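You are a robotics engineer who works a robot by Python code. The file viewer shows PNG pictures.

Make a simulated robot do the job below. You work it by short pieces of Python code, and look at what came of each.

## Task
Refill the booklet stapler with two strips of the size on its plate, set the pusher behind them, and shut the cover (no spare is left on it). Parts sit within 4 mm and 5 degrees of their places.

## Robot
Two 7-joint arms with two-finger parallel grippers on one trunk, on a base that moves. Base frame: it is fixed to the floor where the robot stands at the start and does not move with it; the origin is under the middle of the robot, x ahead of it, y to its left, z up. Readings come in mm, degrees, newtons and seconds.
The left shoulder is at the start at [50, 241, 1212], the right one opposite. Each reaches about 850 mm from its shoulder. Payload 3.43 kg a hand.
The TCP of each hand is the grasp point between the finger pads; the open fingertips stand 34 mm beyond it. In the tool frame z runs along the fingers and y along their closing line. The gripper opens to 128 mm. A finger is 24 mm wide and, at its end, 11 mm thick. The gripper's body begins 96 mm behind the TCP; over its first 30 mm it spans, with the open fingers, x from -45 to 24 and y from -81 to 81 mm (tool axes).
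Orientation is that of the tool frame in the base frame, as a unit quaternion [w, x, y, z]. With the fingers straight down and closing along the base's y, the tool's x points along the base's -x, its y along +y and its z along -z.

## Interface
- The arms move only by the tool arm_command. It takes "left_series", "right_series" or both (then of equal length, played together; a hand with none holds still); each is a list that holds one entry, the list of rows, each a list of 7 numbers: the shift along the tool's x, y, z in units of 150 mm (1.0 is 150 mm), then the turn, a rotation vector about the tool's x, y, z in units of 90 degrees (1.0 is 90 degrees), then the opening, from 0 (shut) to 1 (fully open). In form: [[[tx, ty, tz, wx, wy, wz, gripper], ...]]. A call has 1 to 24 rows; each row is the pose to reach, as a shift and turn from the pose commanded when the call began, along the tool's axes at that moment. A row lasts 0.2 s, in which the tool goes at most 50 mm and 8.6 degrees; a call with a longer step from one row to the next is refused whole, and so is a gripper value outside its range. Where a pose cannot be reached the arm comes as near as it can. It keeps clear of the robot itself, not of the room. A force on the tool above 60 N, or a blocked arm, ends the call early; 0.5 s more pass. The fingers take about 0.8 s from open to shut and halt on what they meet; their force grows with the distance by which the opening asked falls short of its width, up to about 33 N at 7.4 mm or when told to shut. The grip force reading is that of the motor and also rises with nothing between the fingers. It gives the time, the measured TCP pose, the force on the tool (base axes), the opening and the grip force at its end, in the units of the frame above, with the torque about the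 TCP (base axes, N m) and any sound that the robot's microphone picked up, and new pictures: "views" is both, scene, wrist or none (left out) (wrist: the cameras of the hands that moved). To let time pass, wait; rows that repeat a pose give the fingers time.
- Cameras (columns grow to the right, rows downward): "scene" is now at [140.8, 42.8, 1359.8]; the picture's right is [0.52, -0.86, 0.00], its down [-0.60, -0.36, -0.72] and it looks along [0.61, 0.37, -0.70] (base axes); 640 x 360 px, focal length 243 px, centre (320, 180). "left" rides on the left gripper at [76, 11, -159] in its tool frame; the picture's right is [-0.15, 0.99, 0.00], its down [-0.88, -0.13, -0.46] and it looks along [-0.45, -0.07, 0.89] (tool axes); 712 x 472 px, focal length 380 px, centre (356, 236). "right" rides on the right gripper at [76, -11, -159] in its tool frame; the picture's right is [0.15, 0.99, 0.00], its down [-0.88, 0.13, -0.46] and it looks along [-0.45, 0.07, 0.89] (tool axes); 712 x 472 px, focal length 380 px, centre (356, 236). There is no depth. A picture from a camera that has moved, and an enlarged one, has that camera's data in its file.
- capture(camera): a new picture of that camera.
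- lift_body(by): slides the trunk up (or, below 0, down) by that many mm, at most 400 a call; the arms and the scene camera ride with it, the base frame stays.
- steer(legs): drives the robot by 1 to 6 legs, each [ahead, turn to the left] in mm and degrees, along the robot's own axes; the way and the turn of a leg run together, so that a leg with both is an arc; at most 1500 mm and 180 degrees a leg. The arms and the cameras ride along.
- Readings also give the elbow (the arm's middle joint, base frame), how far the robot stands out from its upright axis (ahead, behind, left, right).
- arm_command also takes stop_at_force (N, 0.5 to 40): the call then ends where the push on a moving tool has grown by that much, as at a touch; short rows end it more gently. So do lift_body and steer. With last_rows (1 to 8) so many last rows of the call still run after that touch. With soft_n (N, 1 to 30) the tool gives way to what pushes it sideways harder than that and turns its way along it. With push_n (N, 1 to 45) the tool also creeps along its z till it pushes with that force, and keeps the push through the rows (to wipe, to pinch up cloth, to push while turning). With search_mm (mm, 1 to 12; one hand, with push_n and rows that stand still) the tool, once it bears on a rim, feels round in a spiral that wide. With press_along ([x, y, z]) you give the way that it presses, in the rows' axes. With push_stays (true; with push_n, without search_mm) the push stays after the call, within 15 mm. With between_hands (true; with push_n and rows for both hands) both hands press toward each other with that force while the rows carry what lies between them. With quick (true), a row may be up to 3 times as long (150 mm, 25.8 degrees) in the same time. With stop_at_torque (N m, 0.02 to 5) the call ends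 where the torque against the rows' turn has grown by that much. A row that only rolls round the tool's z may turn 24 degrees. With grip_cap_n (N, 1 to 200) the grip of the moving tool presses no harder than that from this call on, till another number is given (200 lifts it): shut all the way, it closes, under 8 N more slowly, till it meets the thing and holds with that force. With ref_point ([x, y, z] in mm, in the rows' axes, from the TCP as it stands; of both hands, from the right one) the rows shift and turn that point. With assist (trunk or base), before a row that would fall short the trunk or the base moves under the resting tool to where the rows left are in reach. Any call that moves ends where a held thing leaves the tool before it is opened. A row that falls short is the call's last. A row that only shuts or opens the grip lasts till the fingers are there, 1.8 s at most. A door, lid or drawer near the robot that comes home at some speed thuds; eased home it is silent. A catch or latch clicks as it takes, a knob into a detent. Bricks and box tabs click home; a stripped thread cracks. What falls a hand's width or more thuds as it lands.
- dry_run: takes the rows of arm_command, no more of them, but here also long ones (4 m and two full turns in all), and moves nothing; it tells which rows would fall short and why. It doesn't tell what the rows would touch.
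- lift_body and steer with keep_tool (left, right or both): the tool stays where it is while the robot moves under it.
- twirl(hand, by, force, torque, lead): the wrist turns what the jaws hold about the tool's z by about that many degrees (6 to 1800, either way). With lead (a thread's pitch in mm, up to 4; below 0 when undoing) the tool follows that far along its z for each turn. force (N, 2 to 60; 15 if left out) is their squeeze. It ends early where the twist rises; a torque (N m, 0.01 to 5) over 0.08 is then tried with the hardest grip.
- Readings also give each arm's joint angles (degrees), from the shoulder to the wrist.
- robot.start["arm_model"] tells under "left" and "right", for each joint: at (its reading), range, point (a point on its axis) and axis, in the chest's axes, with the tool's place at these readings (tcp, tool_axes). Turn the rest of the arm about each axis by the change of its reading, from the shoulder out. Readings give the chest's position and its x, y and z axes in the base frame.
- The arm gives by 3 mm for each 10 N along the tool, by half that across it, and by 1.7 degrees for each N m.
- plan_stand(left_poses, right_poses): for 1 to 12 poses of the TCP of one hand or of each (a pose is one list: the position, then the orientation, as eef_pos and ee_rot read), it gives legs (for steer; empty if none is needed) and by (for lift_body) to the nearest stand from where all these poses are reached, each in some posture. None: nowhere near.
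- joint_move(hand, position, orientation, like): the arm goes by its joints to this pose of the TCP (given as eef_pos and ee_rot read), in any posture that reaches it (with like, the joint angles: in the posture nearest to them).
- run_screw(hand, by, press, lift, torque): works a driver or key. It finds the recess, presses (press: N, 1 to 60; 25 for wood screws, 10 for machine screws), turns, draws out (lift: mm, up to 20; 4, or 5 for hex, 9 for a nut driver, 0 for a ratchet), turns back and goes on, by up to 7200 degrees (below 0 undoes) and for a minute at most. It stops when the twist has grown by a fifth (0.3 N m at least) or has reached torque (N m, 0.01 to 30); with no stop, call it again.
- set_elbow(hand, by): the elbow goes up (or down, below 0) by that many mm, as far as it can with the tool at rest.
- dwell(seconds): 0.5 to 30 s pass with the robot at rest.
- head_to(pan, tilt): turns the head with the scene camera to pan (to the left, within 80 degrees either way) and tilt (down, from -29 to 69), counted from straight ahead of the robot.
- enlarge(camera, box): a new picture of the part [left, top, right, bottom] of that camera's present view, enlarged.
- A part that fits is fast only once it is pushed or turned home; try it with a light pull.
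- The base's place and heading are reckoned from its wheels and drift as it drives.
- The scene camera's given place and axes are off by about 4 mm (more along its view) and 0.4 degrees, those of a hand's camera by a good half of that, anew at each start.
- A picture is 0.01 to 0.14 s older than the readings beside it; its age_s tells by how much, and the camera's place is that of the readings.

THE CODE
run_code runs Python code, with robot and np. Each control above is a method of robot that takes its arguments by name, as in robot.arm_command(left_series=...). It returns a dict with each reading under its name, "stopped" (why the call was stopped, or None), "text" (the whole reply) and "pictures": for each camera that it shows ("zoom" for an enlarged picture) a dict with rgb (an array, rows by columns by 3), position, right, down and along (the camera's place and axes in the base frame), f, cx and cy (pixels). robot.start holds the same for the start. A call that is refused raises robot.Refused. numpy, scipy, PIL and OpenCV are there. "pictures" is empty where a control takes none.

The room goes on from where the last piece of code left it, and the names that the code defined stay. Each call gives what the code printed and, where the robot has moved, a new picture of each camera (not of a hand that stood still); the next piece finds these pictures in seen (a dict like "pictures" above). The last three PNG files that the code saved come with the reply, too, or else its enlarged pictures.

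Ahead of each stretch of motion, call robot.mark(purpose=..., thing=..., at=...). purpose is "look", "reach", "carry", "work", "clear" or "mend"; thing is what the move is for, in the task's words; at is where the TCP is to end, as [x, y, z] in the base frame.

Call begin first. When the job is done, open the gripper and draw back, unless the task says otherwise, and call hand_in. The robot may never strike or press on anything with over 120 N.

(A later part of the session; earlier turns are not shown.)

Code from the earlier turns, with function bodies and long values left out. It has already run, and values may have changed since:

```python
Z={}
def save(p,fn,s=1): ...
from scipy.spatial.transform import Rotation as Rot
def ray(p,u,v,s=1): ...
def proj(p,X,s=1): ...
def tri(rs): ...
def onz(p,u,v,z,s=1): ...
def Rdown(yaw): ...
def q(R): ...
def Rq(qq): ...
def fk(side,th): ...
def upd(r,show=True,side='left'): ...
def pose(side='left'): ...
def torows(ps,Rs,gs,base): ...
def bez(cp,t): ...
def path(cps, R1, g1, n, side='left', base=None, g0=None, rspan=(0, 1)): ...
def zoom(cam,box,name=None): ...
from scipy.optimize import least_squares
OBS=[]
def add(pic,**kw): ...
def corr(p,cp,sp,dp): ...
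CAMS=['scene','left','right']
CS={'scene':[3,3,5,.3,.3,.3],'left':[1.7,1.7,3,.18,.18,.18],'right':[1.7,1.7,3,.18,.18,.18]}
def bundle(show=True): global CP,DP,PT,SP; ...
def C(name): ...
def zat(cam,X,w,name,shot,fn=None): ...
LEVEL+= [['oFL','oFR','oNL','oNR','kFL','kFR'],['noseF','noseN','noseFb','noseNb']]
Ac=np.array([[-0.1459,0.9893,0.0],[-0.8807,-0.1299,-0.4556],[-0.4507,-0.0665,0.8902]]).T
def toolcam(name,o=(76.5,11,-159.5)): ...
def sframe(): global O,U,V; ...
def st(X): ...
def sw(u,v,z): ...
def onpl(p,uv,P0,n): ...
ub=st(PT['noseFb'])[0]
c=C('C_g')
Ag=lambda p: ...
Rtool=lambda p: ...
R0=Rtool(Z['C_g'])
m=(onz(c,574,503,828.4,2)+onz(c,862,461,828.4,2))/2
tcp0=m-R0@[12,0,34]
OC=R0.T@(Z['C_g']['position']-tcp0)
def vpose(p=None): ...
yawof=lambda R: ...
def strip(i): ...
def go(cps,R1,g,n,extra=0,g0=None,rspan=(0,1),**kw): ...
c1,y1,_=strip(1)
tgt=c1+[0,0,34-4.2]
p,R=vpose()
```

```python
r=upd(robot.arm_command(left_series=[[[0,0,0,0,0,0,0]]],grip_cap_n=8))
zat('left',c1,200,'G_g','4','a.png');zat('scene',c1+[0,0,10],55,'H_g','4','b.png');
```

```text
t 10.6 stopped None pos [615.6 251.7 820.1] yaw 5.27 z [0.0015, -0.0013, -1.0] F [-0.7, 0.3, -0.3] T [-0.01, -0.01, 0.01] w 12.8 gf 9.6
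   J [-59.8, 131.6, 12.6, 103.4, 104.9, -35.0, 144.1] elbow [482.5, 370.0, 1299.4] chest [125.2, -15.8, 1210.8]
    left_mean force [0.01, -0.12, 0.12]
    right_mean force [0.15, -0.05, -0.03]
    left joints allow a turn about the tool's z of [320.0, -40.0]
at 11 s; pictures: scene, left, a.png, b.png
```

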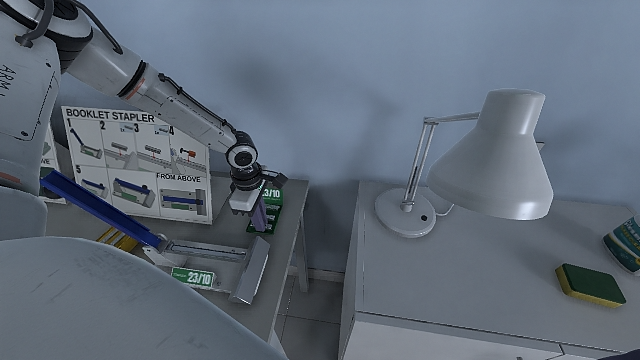

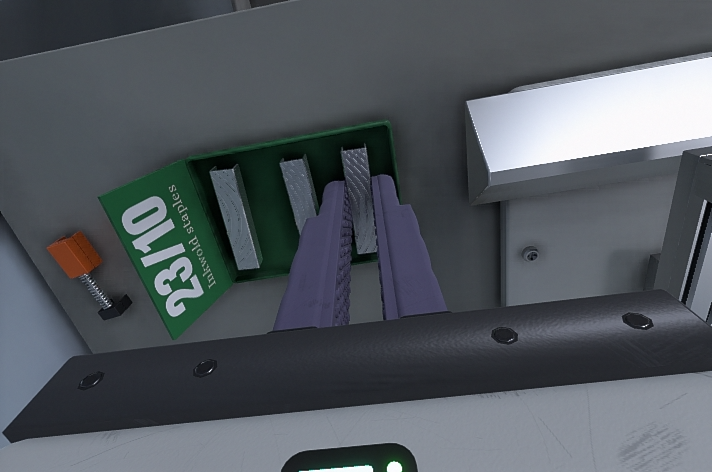

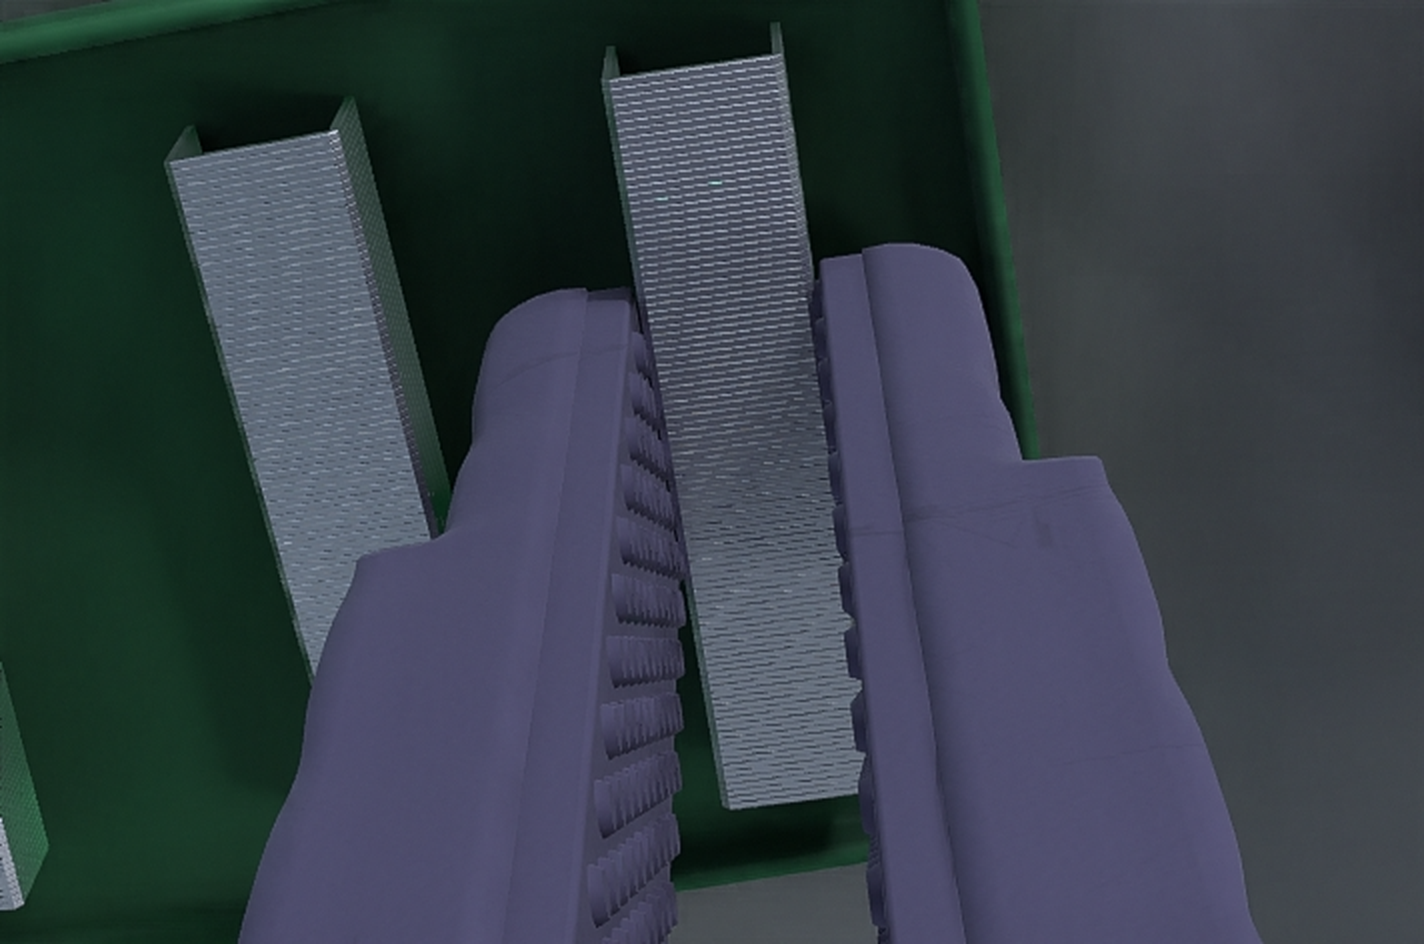

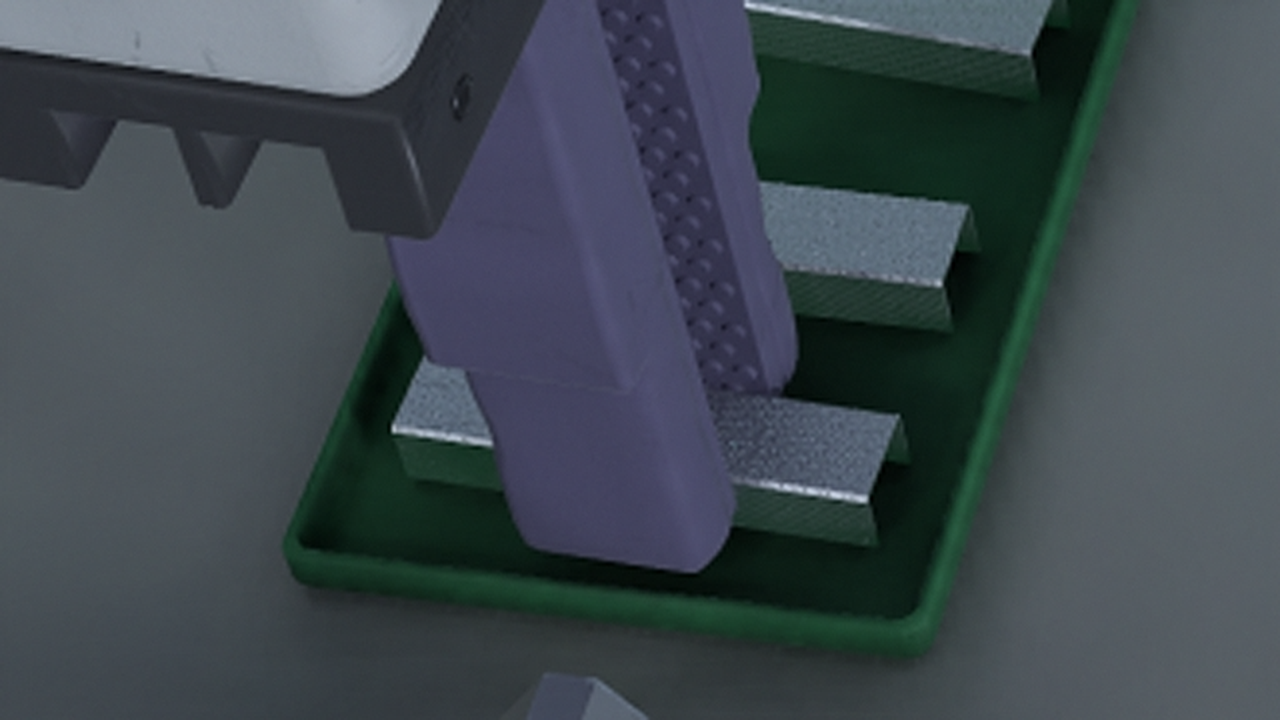

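```python
sframe();YR=np.degrees(np.arctan2(-U[0],U[1]))
robot.mark(purpose='carry',thing='first 23/10 staple strip',at=[float(x) for x in sw(33,0,890)])
p,R=vpose()
go([p+[0,0,105],sw(33.5,35,925),sw(33.5,0,907)],Rdown(YR),0,11)
zat('left',sw(36,0,862),250,'I','5','a.png');zat('scene',sw(85,0,860),120,'J','5','b.png');zat('left',sw(8,0,866),119,'I2','5','c.png');
```

```text
len 179.94727478397706
[486.83 216.23 862.6 ] [-0.12005594614308189, 0.992767127676823, 0.0] 6.895331399951476
t 13.3 stopped None pos [483.6 250.7 907.4] yaw 6.81 z [-0.0056, -0.0003, -1.0] F [0.0, -0.4, 0.4] T [0.01, -0.02, 0.01] w 12.8 gf 9.5
   J [-22.7, 129.0, -12.9, 137.3, 90.5, -37.8, 162.9] elbow [389.5, 413.9, 1379.2] chest [125.2, -15.8, 1210.4]
    left joints allow a turn about the tool's z of [330.0, -10.0]
   vpose [482.16 251.41 907.33] yaw 6.84 [-0.0056, -0.0021, -1.0] err [-0.65  1.92  0.33] st [ 35.48  -0.42 907.33]
at 13 s; pictures: scene, left, a.png, b.png, c.png
```

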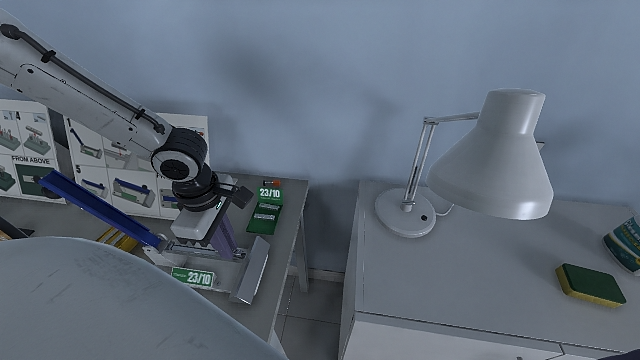

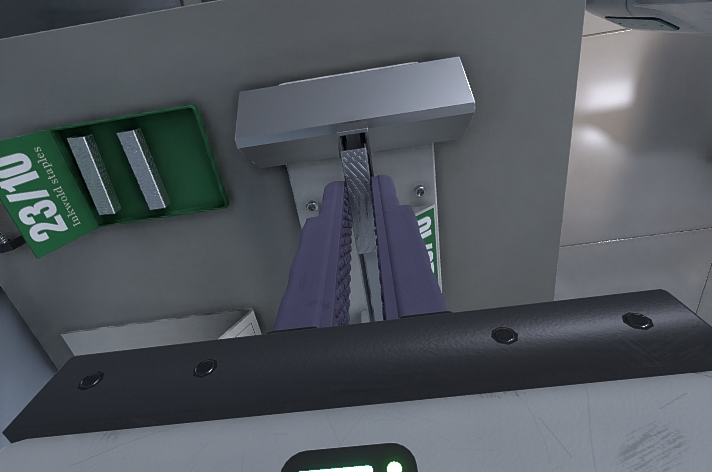

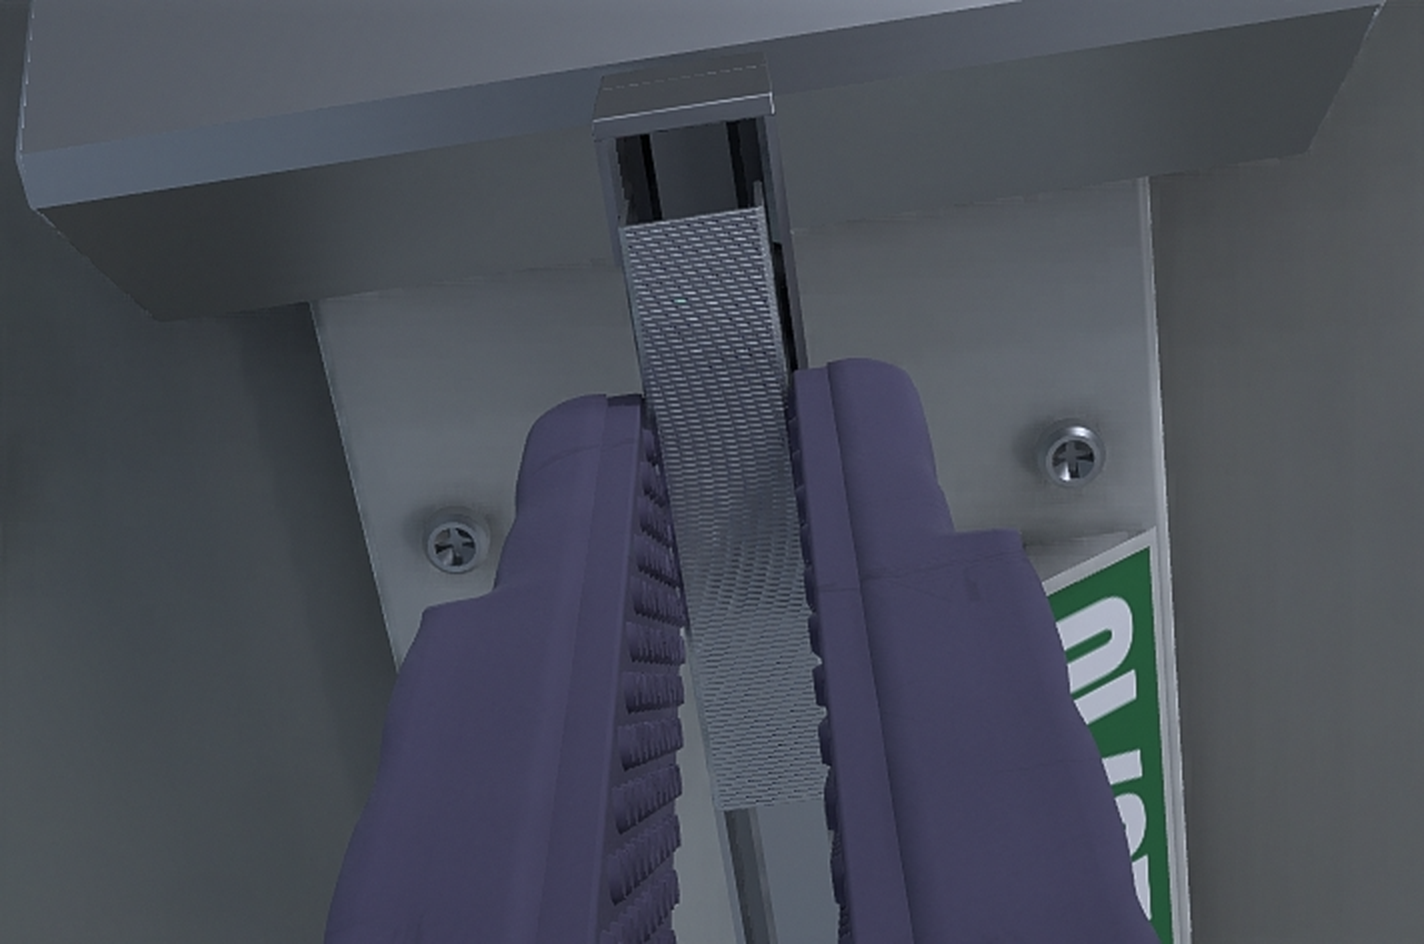

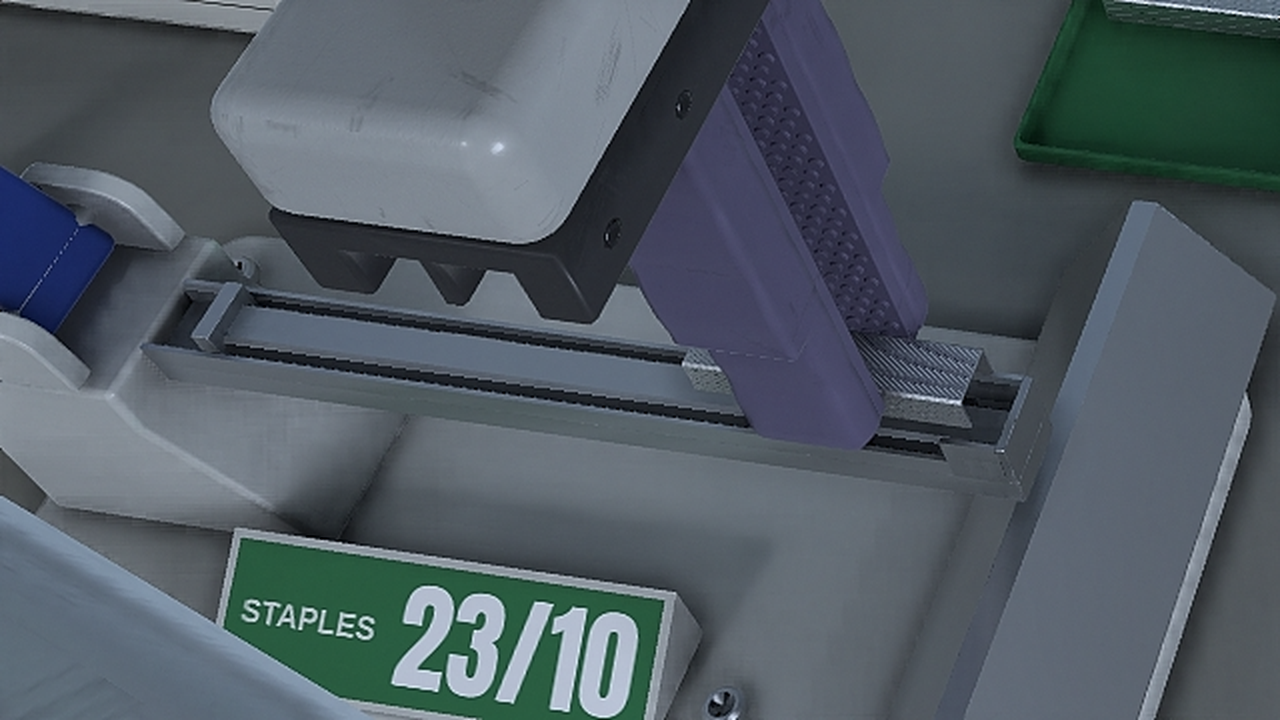

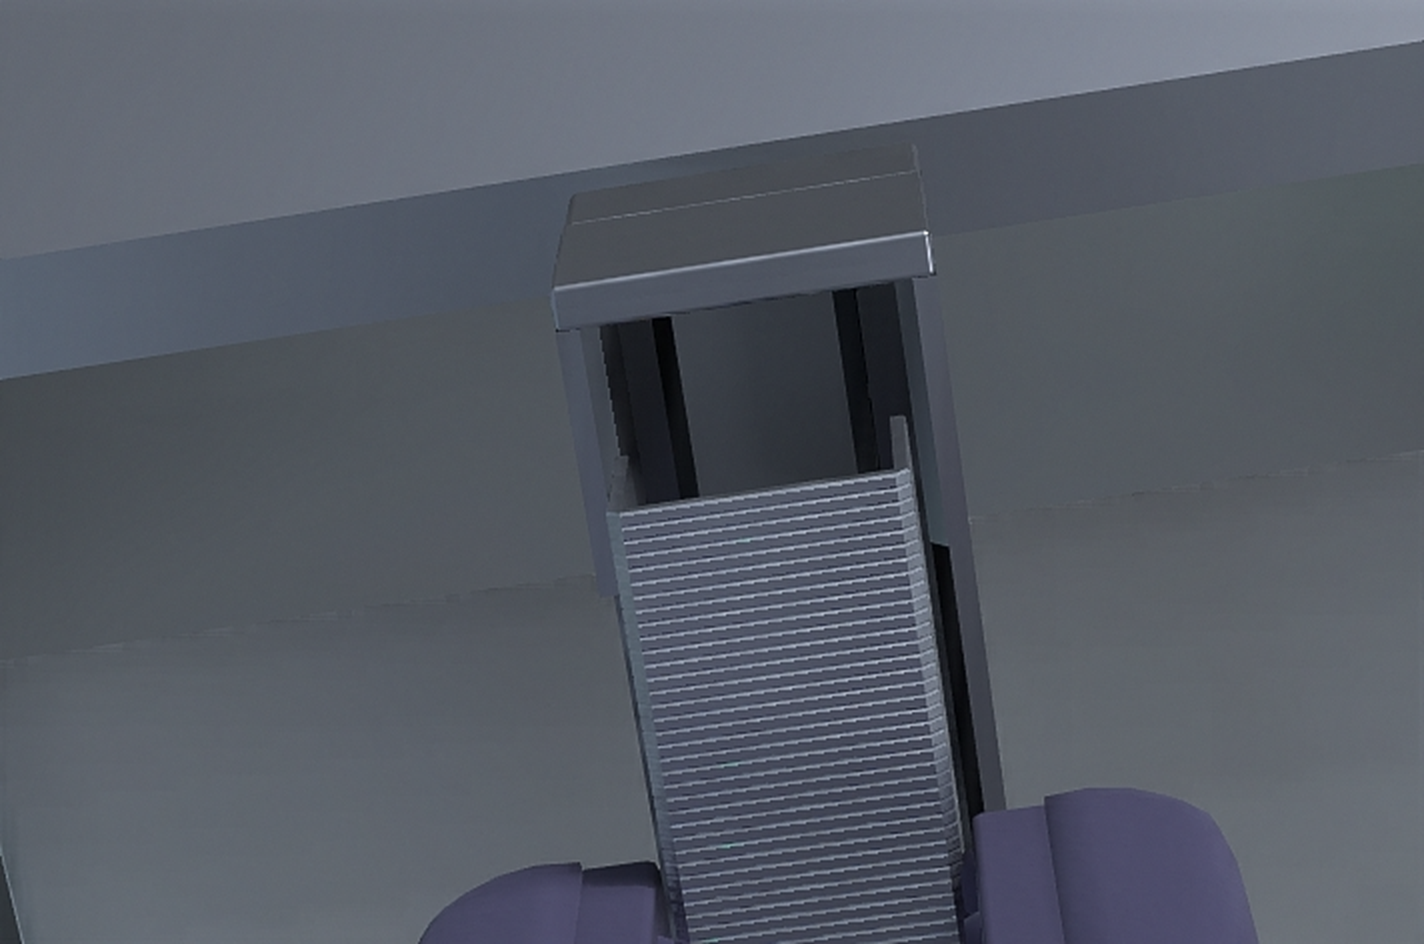

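```python
def bundle(show=True):
    global PT,CP,SP,DP
    names=sorted({k for k,_,_ in OBS if len({Z[o[1]]['shot'] for o in OBS if o[0]==k})>1});shots=sorted({Z[c]['shot'] for _,c,_ in OBS})
    ob=[o for o in OBS if o[0] in names];pics=sorted({c for _,c,_ in ob})
    X0=np.array([tri([ray(Z[c],*uv,2) for k,c,uv in ob if k==n])[0] for n in names])
    def un(x):
        return {c:x[6*i:6*i+6] for i,c in enumerate(CAMS)},x[18:21],{s:x[21+6*i:27+6*i] for i,s in enumerate(shots)},dict(zip(names,x[21+6*len(shots):].reshape(-1,3)))
    def res(x):
        cp,dp,sp,X=un(x);out=[]
        for c in pics:
            pc=corr(Z[c],cp[Z[c]['cam']],sp[Z[c]['shot']],dp);oo=[o for o in ob if o[1]==c]
            out.append(((proj(pc,np.array([X[o[0]] for o in oo]),2)-np.array([o[2] for o in oo]))/(0.8+Z[c]['f']/1800)).ravel())
        for c in CAMS: out.append(cp[c]/CS[c])
        out.append(dp/[2,2,.3])
        for s in shots: out.append(sp[s]/([.3,.3,.3,.05,.05,.05] if 'scene' in s else [.6,.6,.6,.08,.08,.08]))
        for L in LEVEL:
            z=np.array([X[n][2] for n in L if n in X]);out.append((z-z.mean())/.15)
        return np.concatenate(out)
    s=least_squares(res,np.r_[np.zeros(21+6*len(shots)),X0.ravel()],loss='soft_l1',f_scale=2,ftol=1e-5)
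    CP,DP,SP,PT=un(s.x)
    print('rms',np.sqrt(np.mean(s.fun**2)),'max',np.abs(s.fun).max())
    order=[o for c in pics for o in ob if o[1]==c]
    for i,o in enumerate(order):
        if np.abs(s.fun[2*i:2*i+2]).max()>2.3: print('  big',o,s.fun[2*i:2*i+2])
    for c in CAMS: print(c,CP[c])
    for k in shots:
        if 'left' in k: print(k,SP[k])
    sframe()
    for n in names:
        if show is True or any(n.startswith(a) for a in show): print(n,PT[n],st(PT[n]))
add('I',screw3=(454,547),screw1=(1073,459),pBR=(1156,526))
add('I2',noseF=(551,289),noseN=(931,231),h5F=(608,513),h5N=(911,468),h5Nb=(905,415),h5Fb=(614,458),noseFb=(598,597))
add('J',noseN=(1006,452),noseF=(1033,377),stopNF=(209,339),stopFF=(243,284),pTL=(235,528),pTR=(676,591),screw1=(722,703),h5N=(963,401),h5F=(983,349),h5Nb=(972,429),noseNb=(940,445))
bundle(['h5','nose','stop','screw','s1','pin'])
c=C('I');zt=PT['h5F'][2]
print('rear F',st(onz(c,716,811,zt,2)))
for uv in [(713,811),(722,811),(747,811),(758,811),(735,943),(742,943),(765,943),(777,943)]: print(uv,st(onz(c,*uv,O[2]-7.9,2)),st(onz(c,*uv,O[2]-6.7,2)))
```

```text
rms 0.5330665743780694 max 2.9057981629665335
  big ('oNR', 'B_g', (793, 87)) [-2.81  0.52]
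  big ('noseFb', 'D_nose', (622, 270)) [ 2.16 -2.91]
scene [ 0.42  0.2  -1.9   0.07  0.12  0.31]
left [-1.73  0.43  0.09  0.08 -0.15 -0.07]
right [-1.12  1.01  2.7  -0.08 -0.06  0.05]
0left [-0.24 -0.15 -0.2  -0.03  0.04  0.  ]
1left [0.06 0.05 0.04 0.04 0.01 0.03]
2left [-0.65  0.53 -0.12 -0.   -0.01  0.01]
3left [ 0.52 -0.47  0.32 -0.01 -0.02 -0.02]
5left [ 0.18  0.19 -0.01  0.05  0.   -0.01]
len 179.94803498561933
[486.89 216.14 862.59] [-0.12085072739161277, 0.9926706914626412, 0.0] 6.9412030039932615
h5F [492.59 223.89 875.78] [  7.     6.59 875.78]
h5N [479.79 221.75 877.96] [  6.43  -6.37 877.96]
h5Nb [479.75 222.32 866.26] [  7.    -6.35 866.26]
noseF [495.27 217.16 862.55] [  0.     8.44 862.55]
noseFb [493.68 231.1  862.61] [ 14.03   8.54 862.61]
noseN [478.52 215.12 862.62] [ -0.    -8.44 862.62]
noseNb [476.6  229.09 862.65] [ 14.1   -8.65 862.65]
pin [439.49 431.56 867.46] [219.57 -21.02 867.46]
s1FL [618.93 283.75 790.42] [ 51.16 139.24 790.42]
s1FR [624.46 223.75 790.49] [ -9.07 137.48 790.49]
s1NL [606.1  282.45 790.52] [ 51.41 126.35 790.52]
s1NR [611.53 222.43 790.6 ] [ -8.82 124.49 790.6 ]
s1b [611.7  222.4  781.49] [ -8.87 124.65 781.49]
screw1 [437.14 277.46 794.69] [ 66.88 -41.97 794.69]
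screw2 [416.8  442.98 794.68] [233.65 -42.16 794.68]
screw3 [520.69 287.71 794.72] [ 66.96  42.2  794.72]
stopFF [471.73 395.59 859.52] [179.96   6.64 859.52]
stopNF [458.56 393.95 859.44] [179.93  -6.64 859.44]
rear F [ 67.37   6.79 875.78]
(713, 811) [ 79.23   8.74 854.69] [ 78.56   8.64 855.89]
(722, 811) [ 79.38   7.73 854.69] [ 78.71   7.64 855.89]
(747, 811) [ 79.81   4.95 854.69] [ 79.12   4.87 855.89]
(758, 811) [ 79.99   3.72 854.69] [ 79.31   3.65 855.89]
(735, 943) [ 97.1    8.79 854.69] [ 96.32   8.7  855.89]
(742, 943) [ 97.22   7.99 854.69] [ 96.44   7.9  855.89]
(765, 943) [ 97.62   5.34 854.69] [ 96.84   5.26 855.89]
(777, 943) [ 97.83   3.96 854.69] [ 97.05   3.89 855.89]
at 13 s; pictures: none, as the robot has not moved
```

```python
def rel(steps,g=0,dyaw=0,**kw):
    # steps: list of (du,dv,dz) in the stapler's axes from the commanded pose
    p,R=vpose();n=len(steps)
    Rs=[Rot.from_euler('z',dyaw*min(1,(i+1)/max(1,n/2)),degrees=True).as_matrix()@R for i in range(n)]
    gs=g if isinstance(g,list) else [g]*n
    rows=torows([p+a*U+b*V+[0,0,c] for a,b,c in steps],Rs,gs,(p,R))
    r=upd(robot.arm_command(left_series=[rows],**kw));p2,R=vpose();print('   st',st(p2),'moved',st(p2)-st(p),'yaw %.2f'%yawof(R));return r
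rel([(-1.5,0,-1.5),(-2.8,0,-3.5),(-3,0,-5.5),(-3,0,-7),(-3,0,-8.5),(-3,0,-10)],stop_at_force=3)
zat('left',sw(36,0,862),250,'K','6','a.png');zat('scene',sw(35,0,860),60,'L','6','b.png');zat('left',sw(8,0,866),119,'K2','6','c.png');
```

```text
t 14.7 stopped None pos [483.4 247.7 897.7] yaw 6.65 z [-0.0015, 0.0013, -1.0] F [-1.0, -0.6, 0.0] T [0.01, 0.03, -0.01] w 12.8 gf 8.5
   J [-26.5, 128.7, -10.5, 137.0, 86.9, -37.4, 166.8] elbow [402.8, 412.9, 1371.8] chest [125.2, -15.8, 1210.4]
    left joints allow a turn about the tool's z of [340.0, 0.0]
   st [ 30.94  -0.31 897.08] moved [ -4.63   0.13 -10.24] yaw 6.70
at 15 s; pictures: scene, left, a.png, b.png, c.png
```

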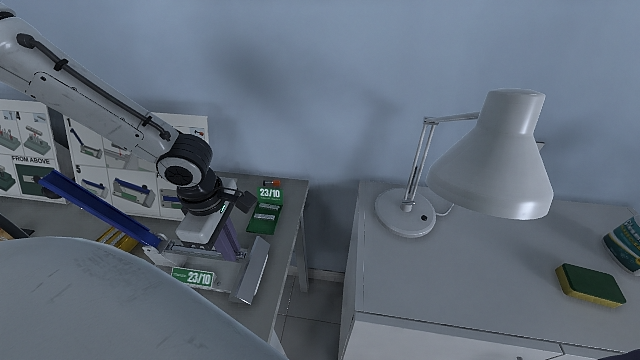

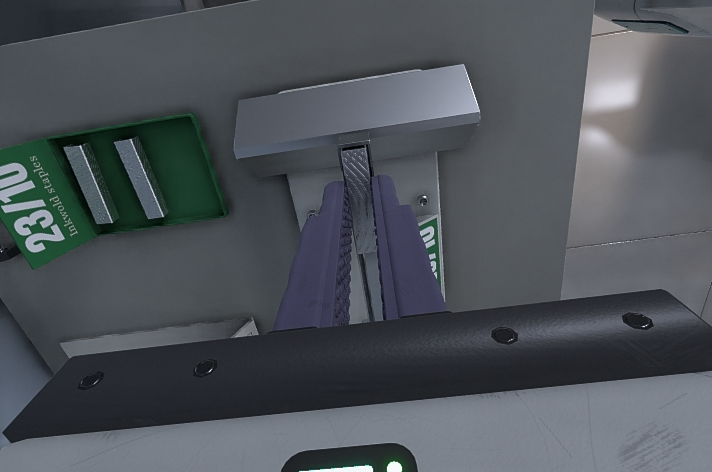

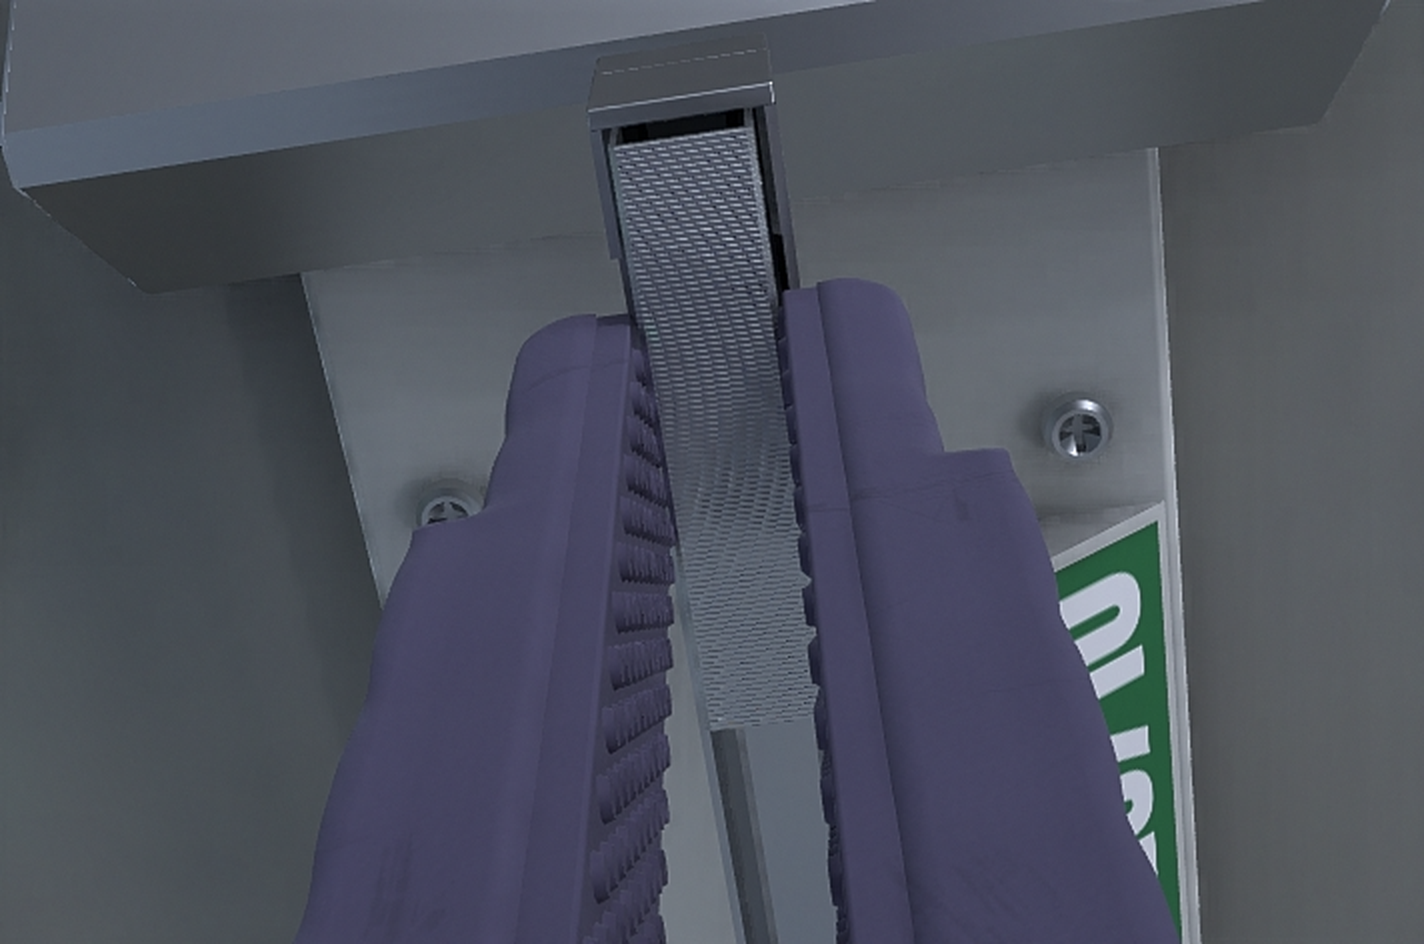

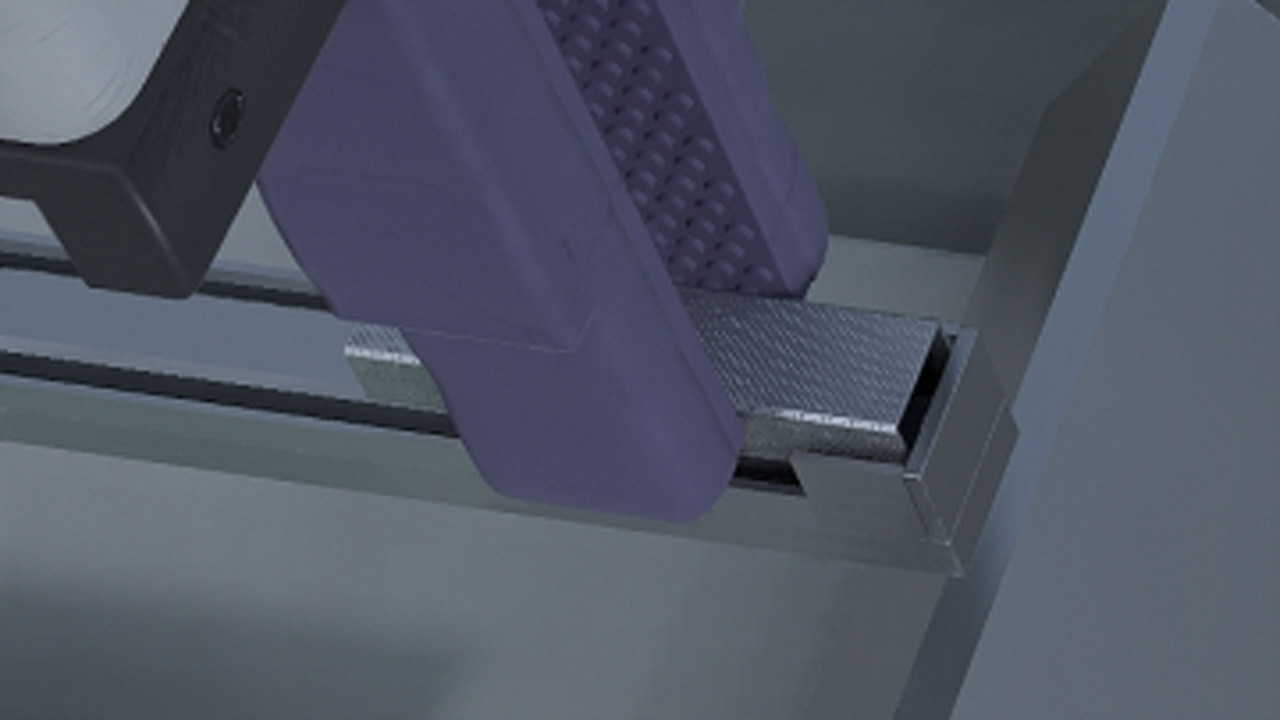

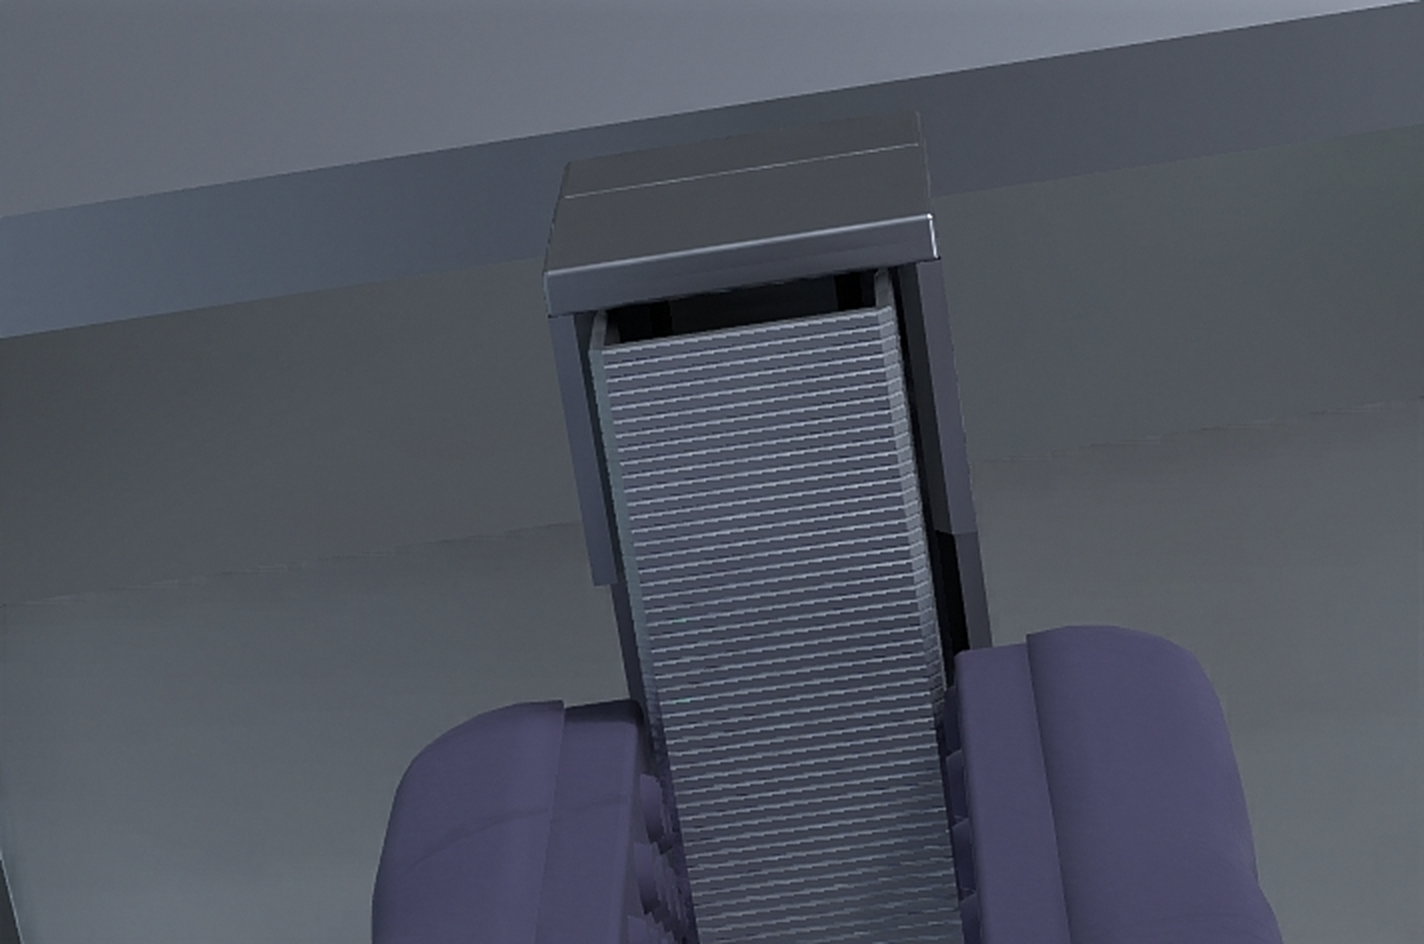

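```python
def fix(shot,*items):
    # items: (picture,{landmark:uv}); fits this shot's small pose error
    sg=np.array([.3,.3,.3,.05,.05,.05] if 'scene' in shot else [.7,.7,.7,.08,.08,.08])
    def res(x):
        out=[x/sg]
        for c,d in items:
            pc=corr(Z[c],CP[Z[c]['cam']],x,DP)
            out+=[(proj(pc,PT[k],2)-uv)/(0.8+Z[c]['f']/1800) for k,uv in d.items()]
        return np.concatenate(out)
    s=least_squares(res,np.zeros(6));SP[shot]=s.x;print(shot,s.x,'res',s.fun[6:])
def T2(*a):
    X,e=tri([ray(C(a[i]),*a[i+1],2) for i in range(0,len(a),2)]);return st(X),e
fix('6left',('K2',dict(noseF=(543,272),noseN=(934,213),noseFb=(594,585),noseNb=(976,531))),('K',dict(screw1=(1079,434),pBR=(1163,501))))
fix('6scene',('L',dict(noseN=(919,477),noseF=(976,330),noseNb=(790,460))))
print(T2('K2',(589,351),'L',(941,320)),T2('K2',(895,305),'L',(896,431)))
c=C('K');print(st(onz(c,707,731,867,2)),[st(onz(c,*uv,O[2]-7.9,2)) for uv in [(703,733),(748,733),(737,943),(779,943)]])
print(st(onpl(C('L'),(344,351),sw(0,-6.4,0),V)),st(onpl(C('L'),(366,398),sw(0,-6.4,0),V)),st(onpl(C('L'),(896,431),sw(0,-6.4,0),V)))
```

```text
6left [0.16 0.49 1.02 0.05 0.04 0.06] res [-0.56 -0.1  -1.25  0.12 -0.09  0.18  1.49 -0.07  0.23 -0.45  0.67  0.54]
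6scene [ 0.   -0.06 -0.01 -0.01  0.   -0.01] res [ 0.21  0.01  0.86 -0.22 -0.92  0.24]
(array([  2.5 ,   6.69, 866.96]), array([0.08, 0.08])) (array([  2.25,  -6.38, 867.78]), array([0.12, 0.12]))
[ 62.89   6.76 867.  ] [array([ 70.05,   8.22, 854.69]), array([ 70.77,   3.41, 854.69]), array([ 97.84,   8.46, 854.69]), array([ 98.54,   3.73, 854.69])]
[ 61.78  -6.4  868.58] [ 62.45  -6.4  858.62] [  2.08  -6.4  867.88]
at 15 s; pictures: none, as the robot has not moved
```

```python
rel([(0.1,0,-2),(0.1,-.1,-4),(0.1,-.1,-5.5),(0.1,-.1,-6.8),(0.1,-.1,-7.7),(0.1,-.1,-8.3)],stop_at_force=3)
zat('left',sw(36,0,862),250,'M','7','a.png');zat('scene',sw(35,0,860),60,'N','7','b.png');
```

```text
t 16.4 stopped stopped in row 6 (left hand): the force on the tool changed by as much as was asked; the commanded pose now lies on the row's line, as far along as the tool got pos [483.9 248.1 891.9] yaw 6.81 z [0.0, -0.0, -1.0] F [-1.4, 1.1, -0.8] T [0.0, 0.04, 0.0] w 12.8 gf 8.5
   J [-28.1, 128.2, -10.0, 136.7, 85.2, -37.1, 168.1] elbow [407.4, 412.7, 1370.0] chest [125.1, -15.8, 1210.4]
    left joints allow a turn about the tool's z of [340.0, 0.0]
    stopped in row 6 (left hand) the force on the tool changed by as much as was asked; the commanded pose now lies on the row's line, as far along as the tool got
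   st [ 30.8   -0.74 891.84] moved [-0.14 -0.42 -5.25] yaw 6.87
at 16 s; pictures: scene, left, a.png, b.png
```

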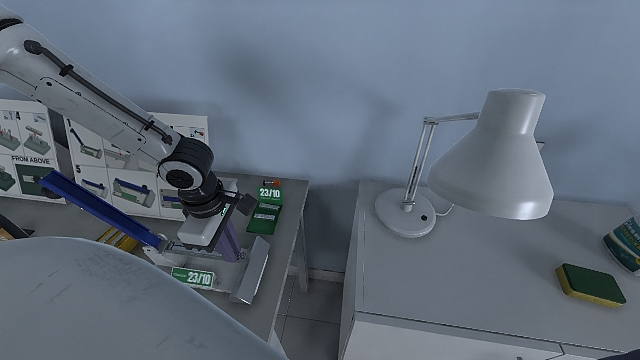

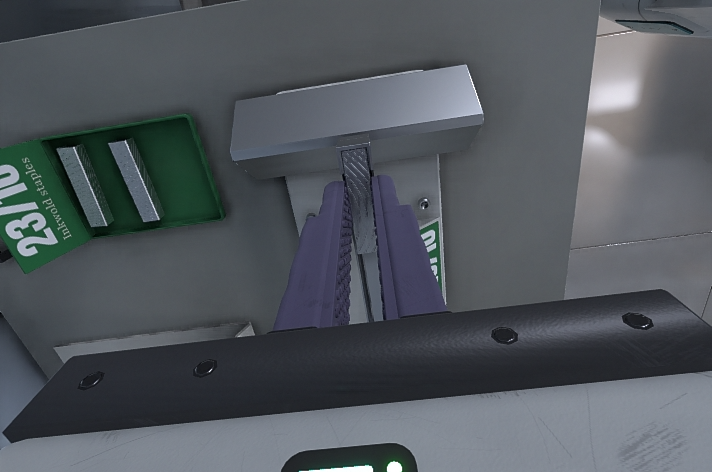

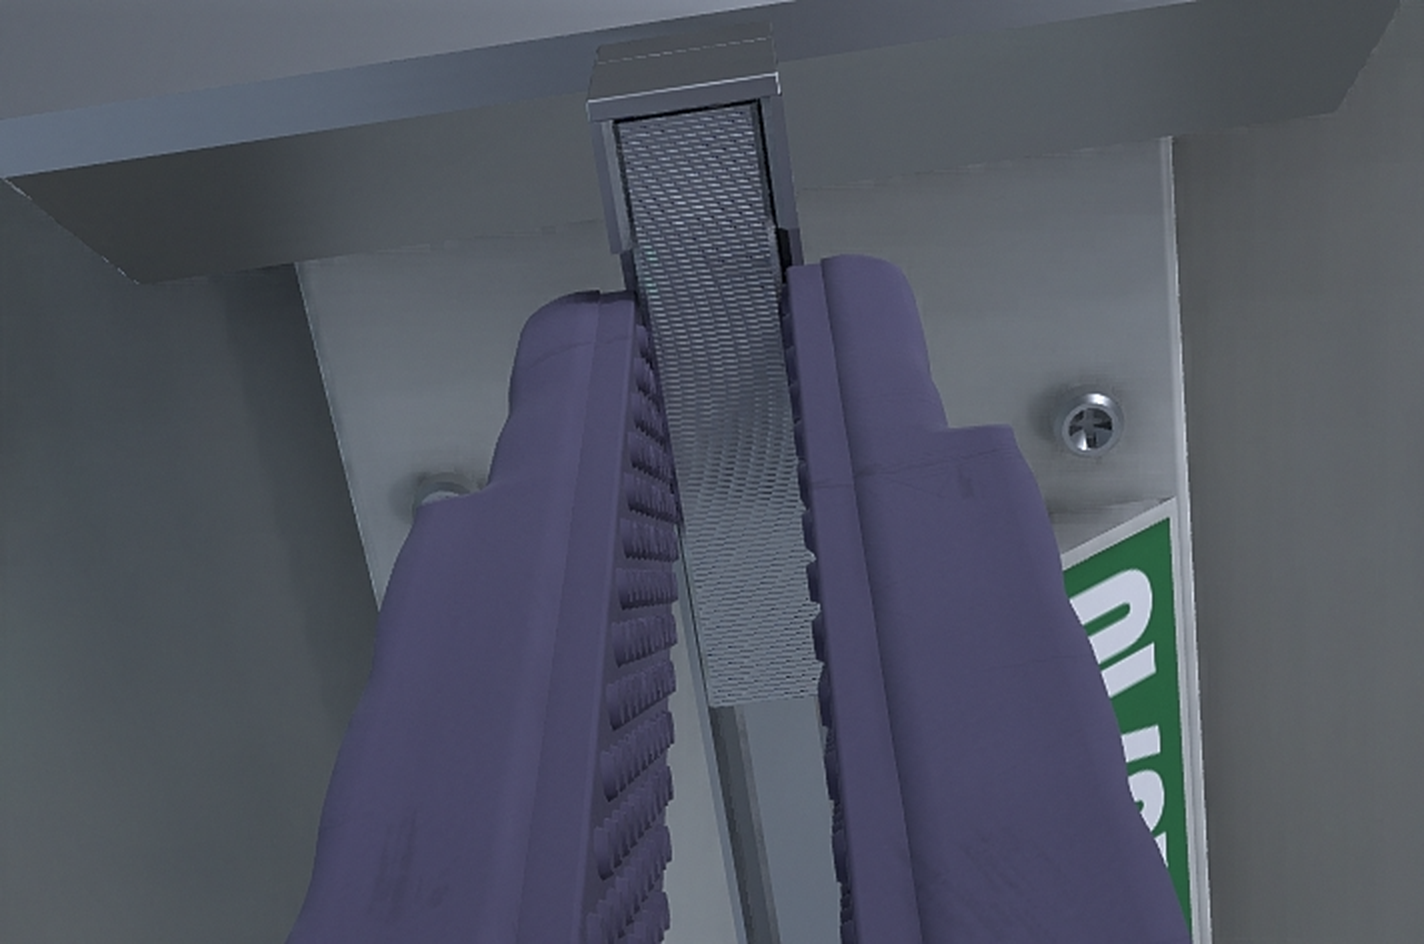

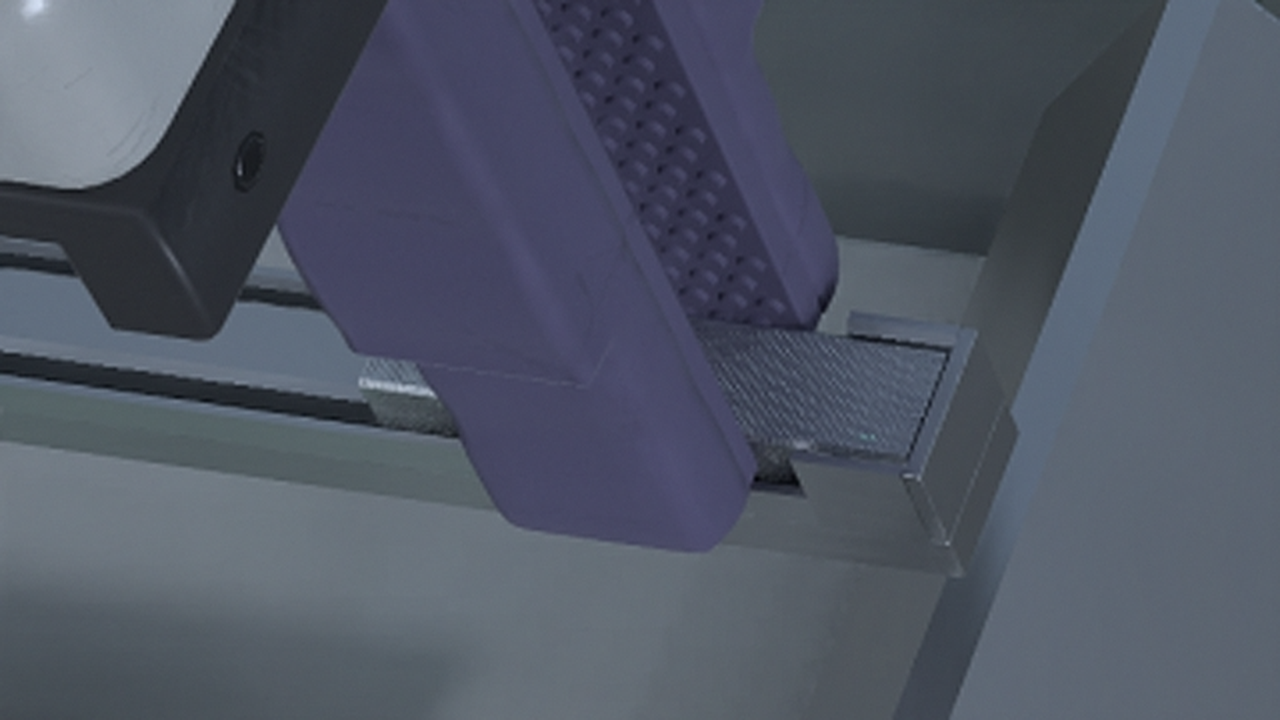

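```python
fix('7scene',('N',dict(noseN=(919,477),noseF=(976,330),noseNb=(790,460))))
print(st(onpl(C('N'),(359,383),sw(0,-6.4,0),V)),st(onpl(C('N'),(946,350),sw(0,6.4,0),V)))
rel([(0,-.1,-1),(0,-.15,-1.9),(0,-.15,-2.6)],stop_at_force=5)
zat('left',sw(36,0,862),250,'M','8','a.png');zat('scene',sw(35,0,860),60,'N','8','b.png');
```

```text
7scene [ 0.01 -0.06 -0.01 -0.02 -0.   -0.01] res [ 0.22  0.01  0.87 -0.21 -0.91  0.23]
[ 62.21  -6.4  861.84] [  3.04   6.4  861.14]
t 17.8 stopped stopped in row 3 (left hand): the force on the tool changed by as much as was asked; the commanded pose now lies on the row's line, as far along as the tool got pos [484.6 248.5 889.6] yaw 6.81 z [0.0, -0.0, -1.0] F [0.4, -0.3, 0.6] T [-0.02, 0.01, 0.0] w 12.8 gf 9.2
   J [-28.4, 127.9, -10.1, 136.6, 84.6, -37.1, 168.3] elbow [407.7, 413.0, 1364.3] chest [125.1, -15.8, 1210.4]
    left joints allow a turn about the tool's z of [340.0, 0.0]
    stopped in row 3 (left hand) the force on the tool changed by as much as was asked; the commanded pose now lies on the row's line, as far along as the tool got
   st [ 31.75  -0.53 889.22] moved [ 0.95  0.21 -2.62] yaw 6.85
at 18 s; pictures: scene, a.png, b.png
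```

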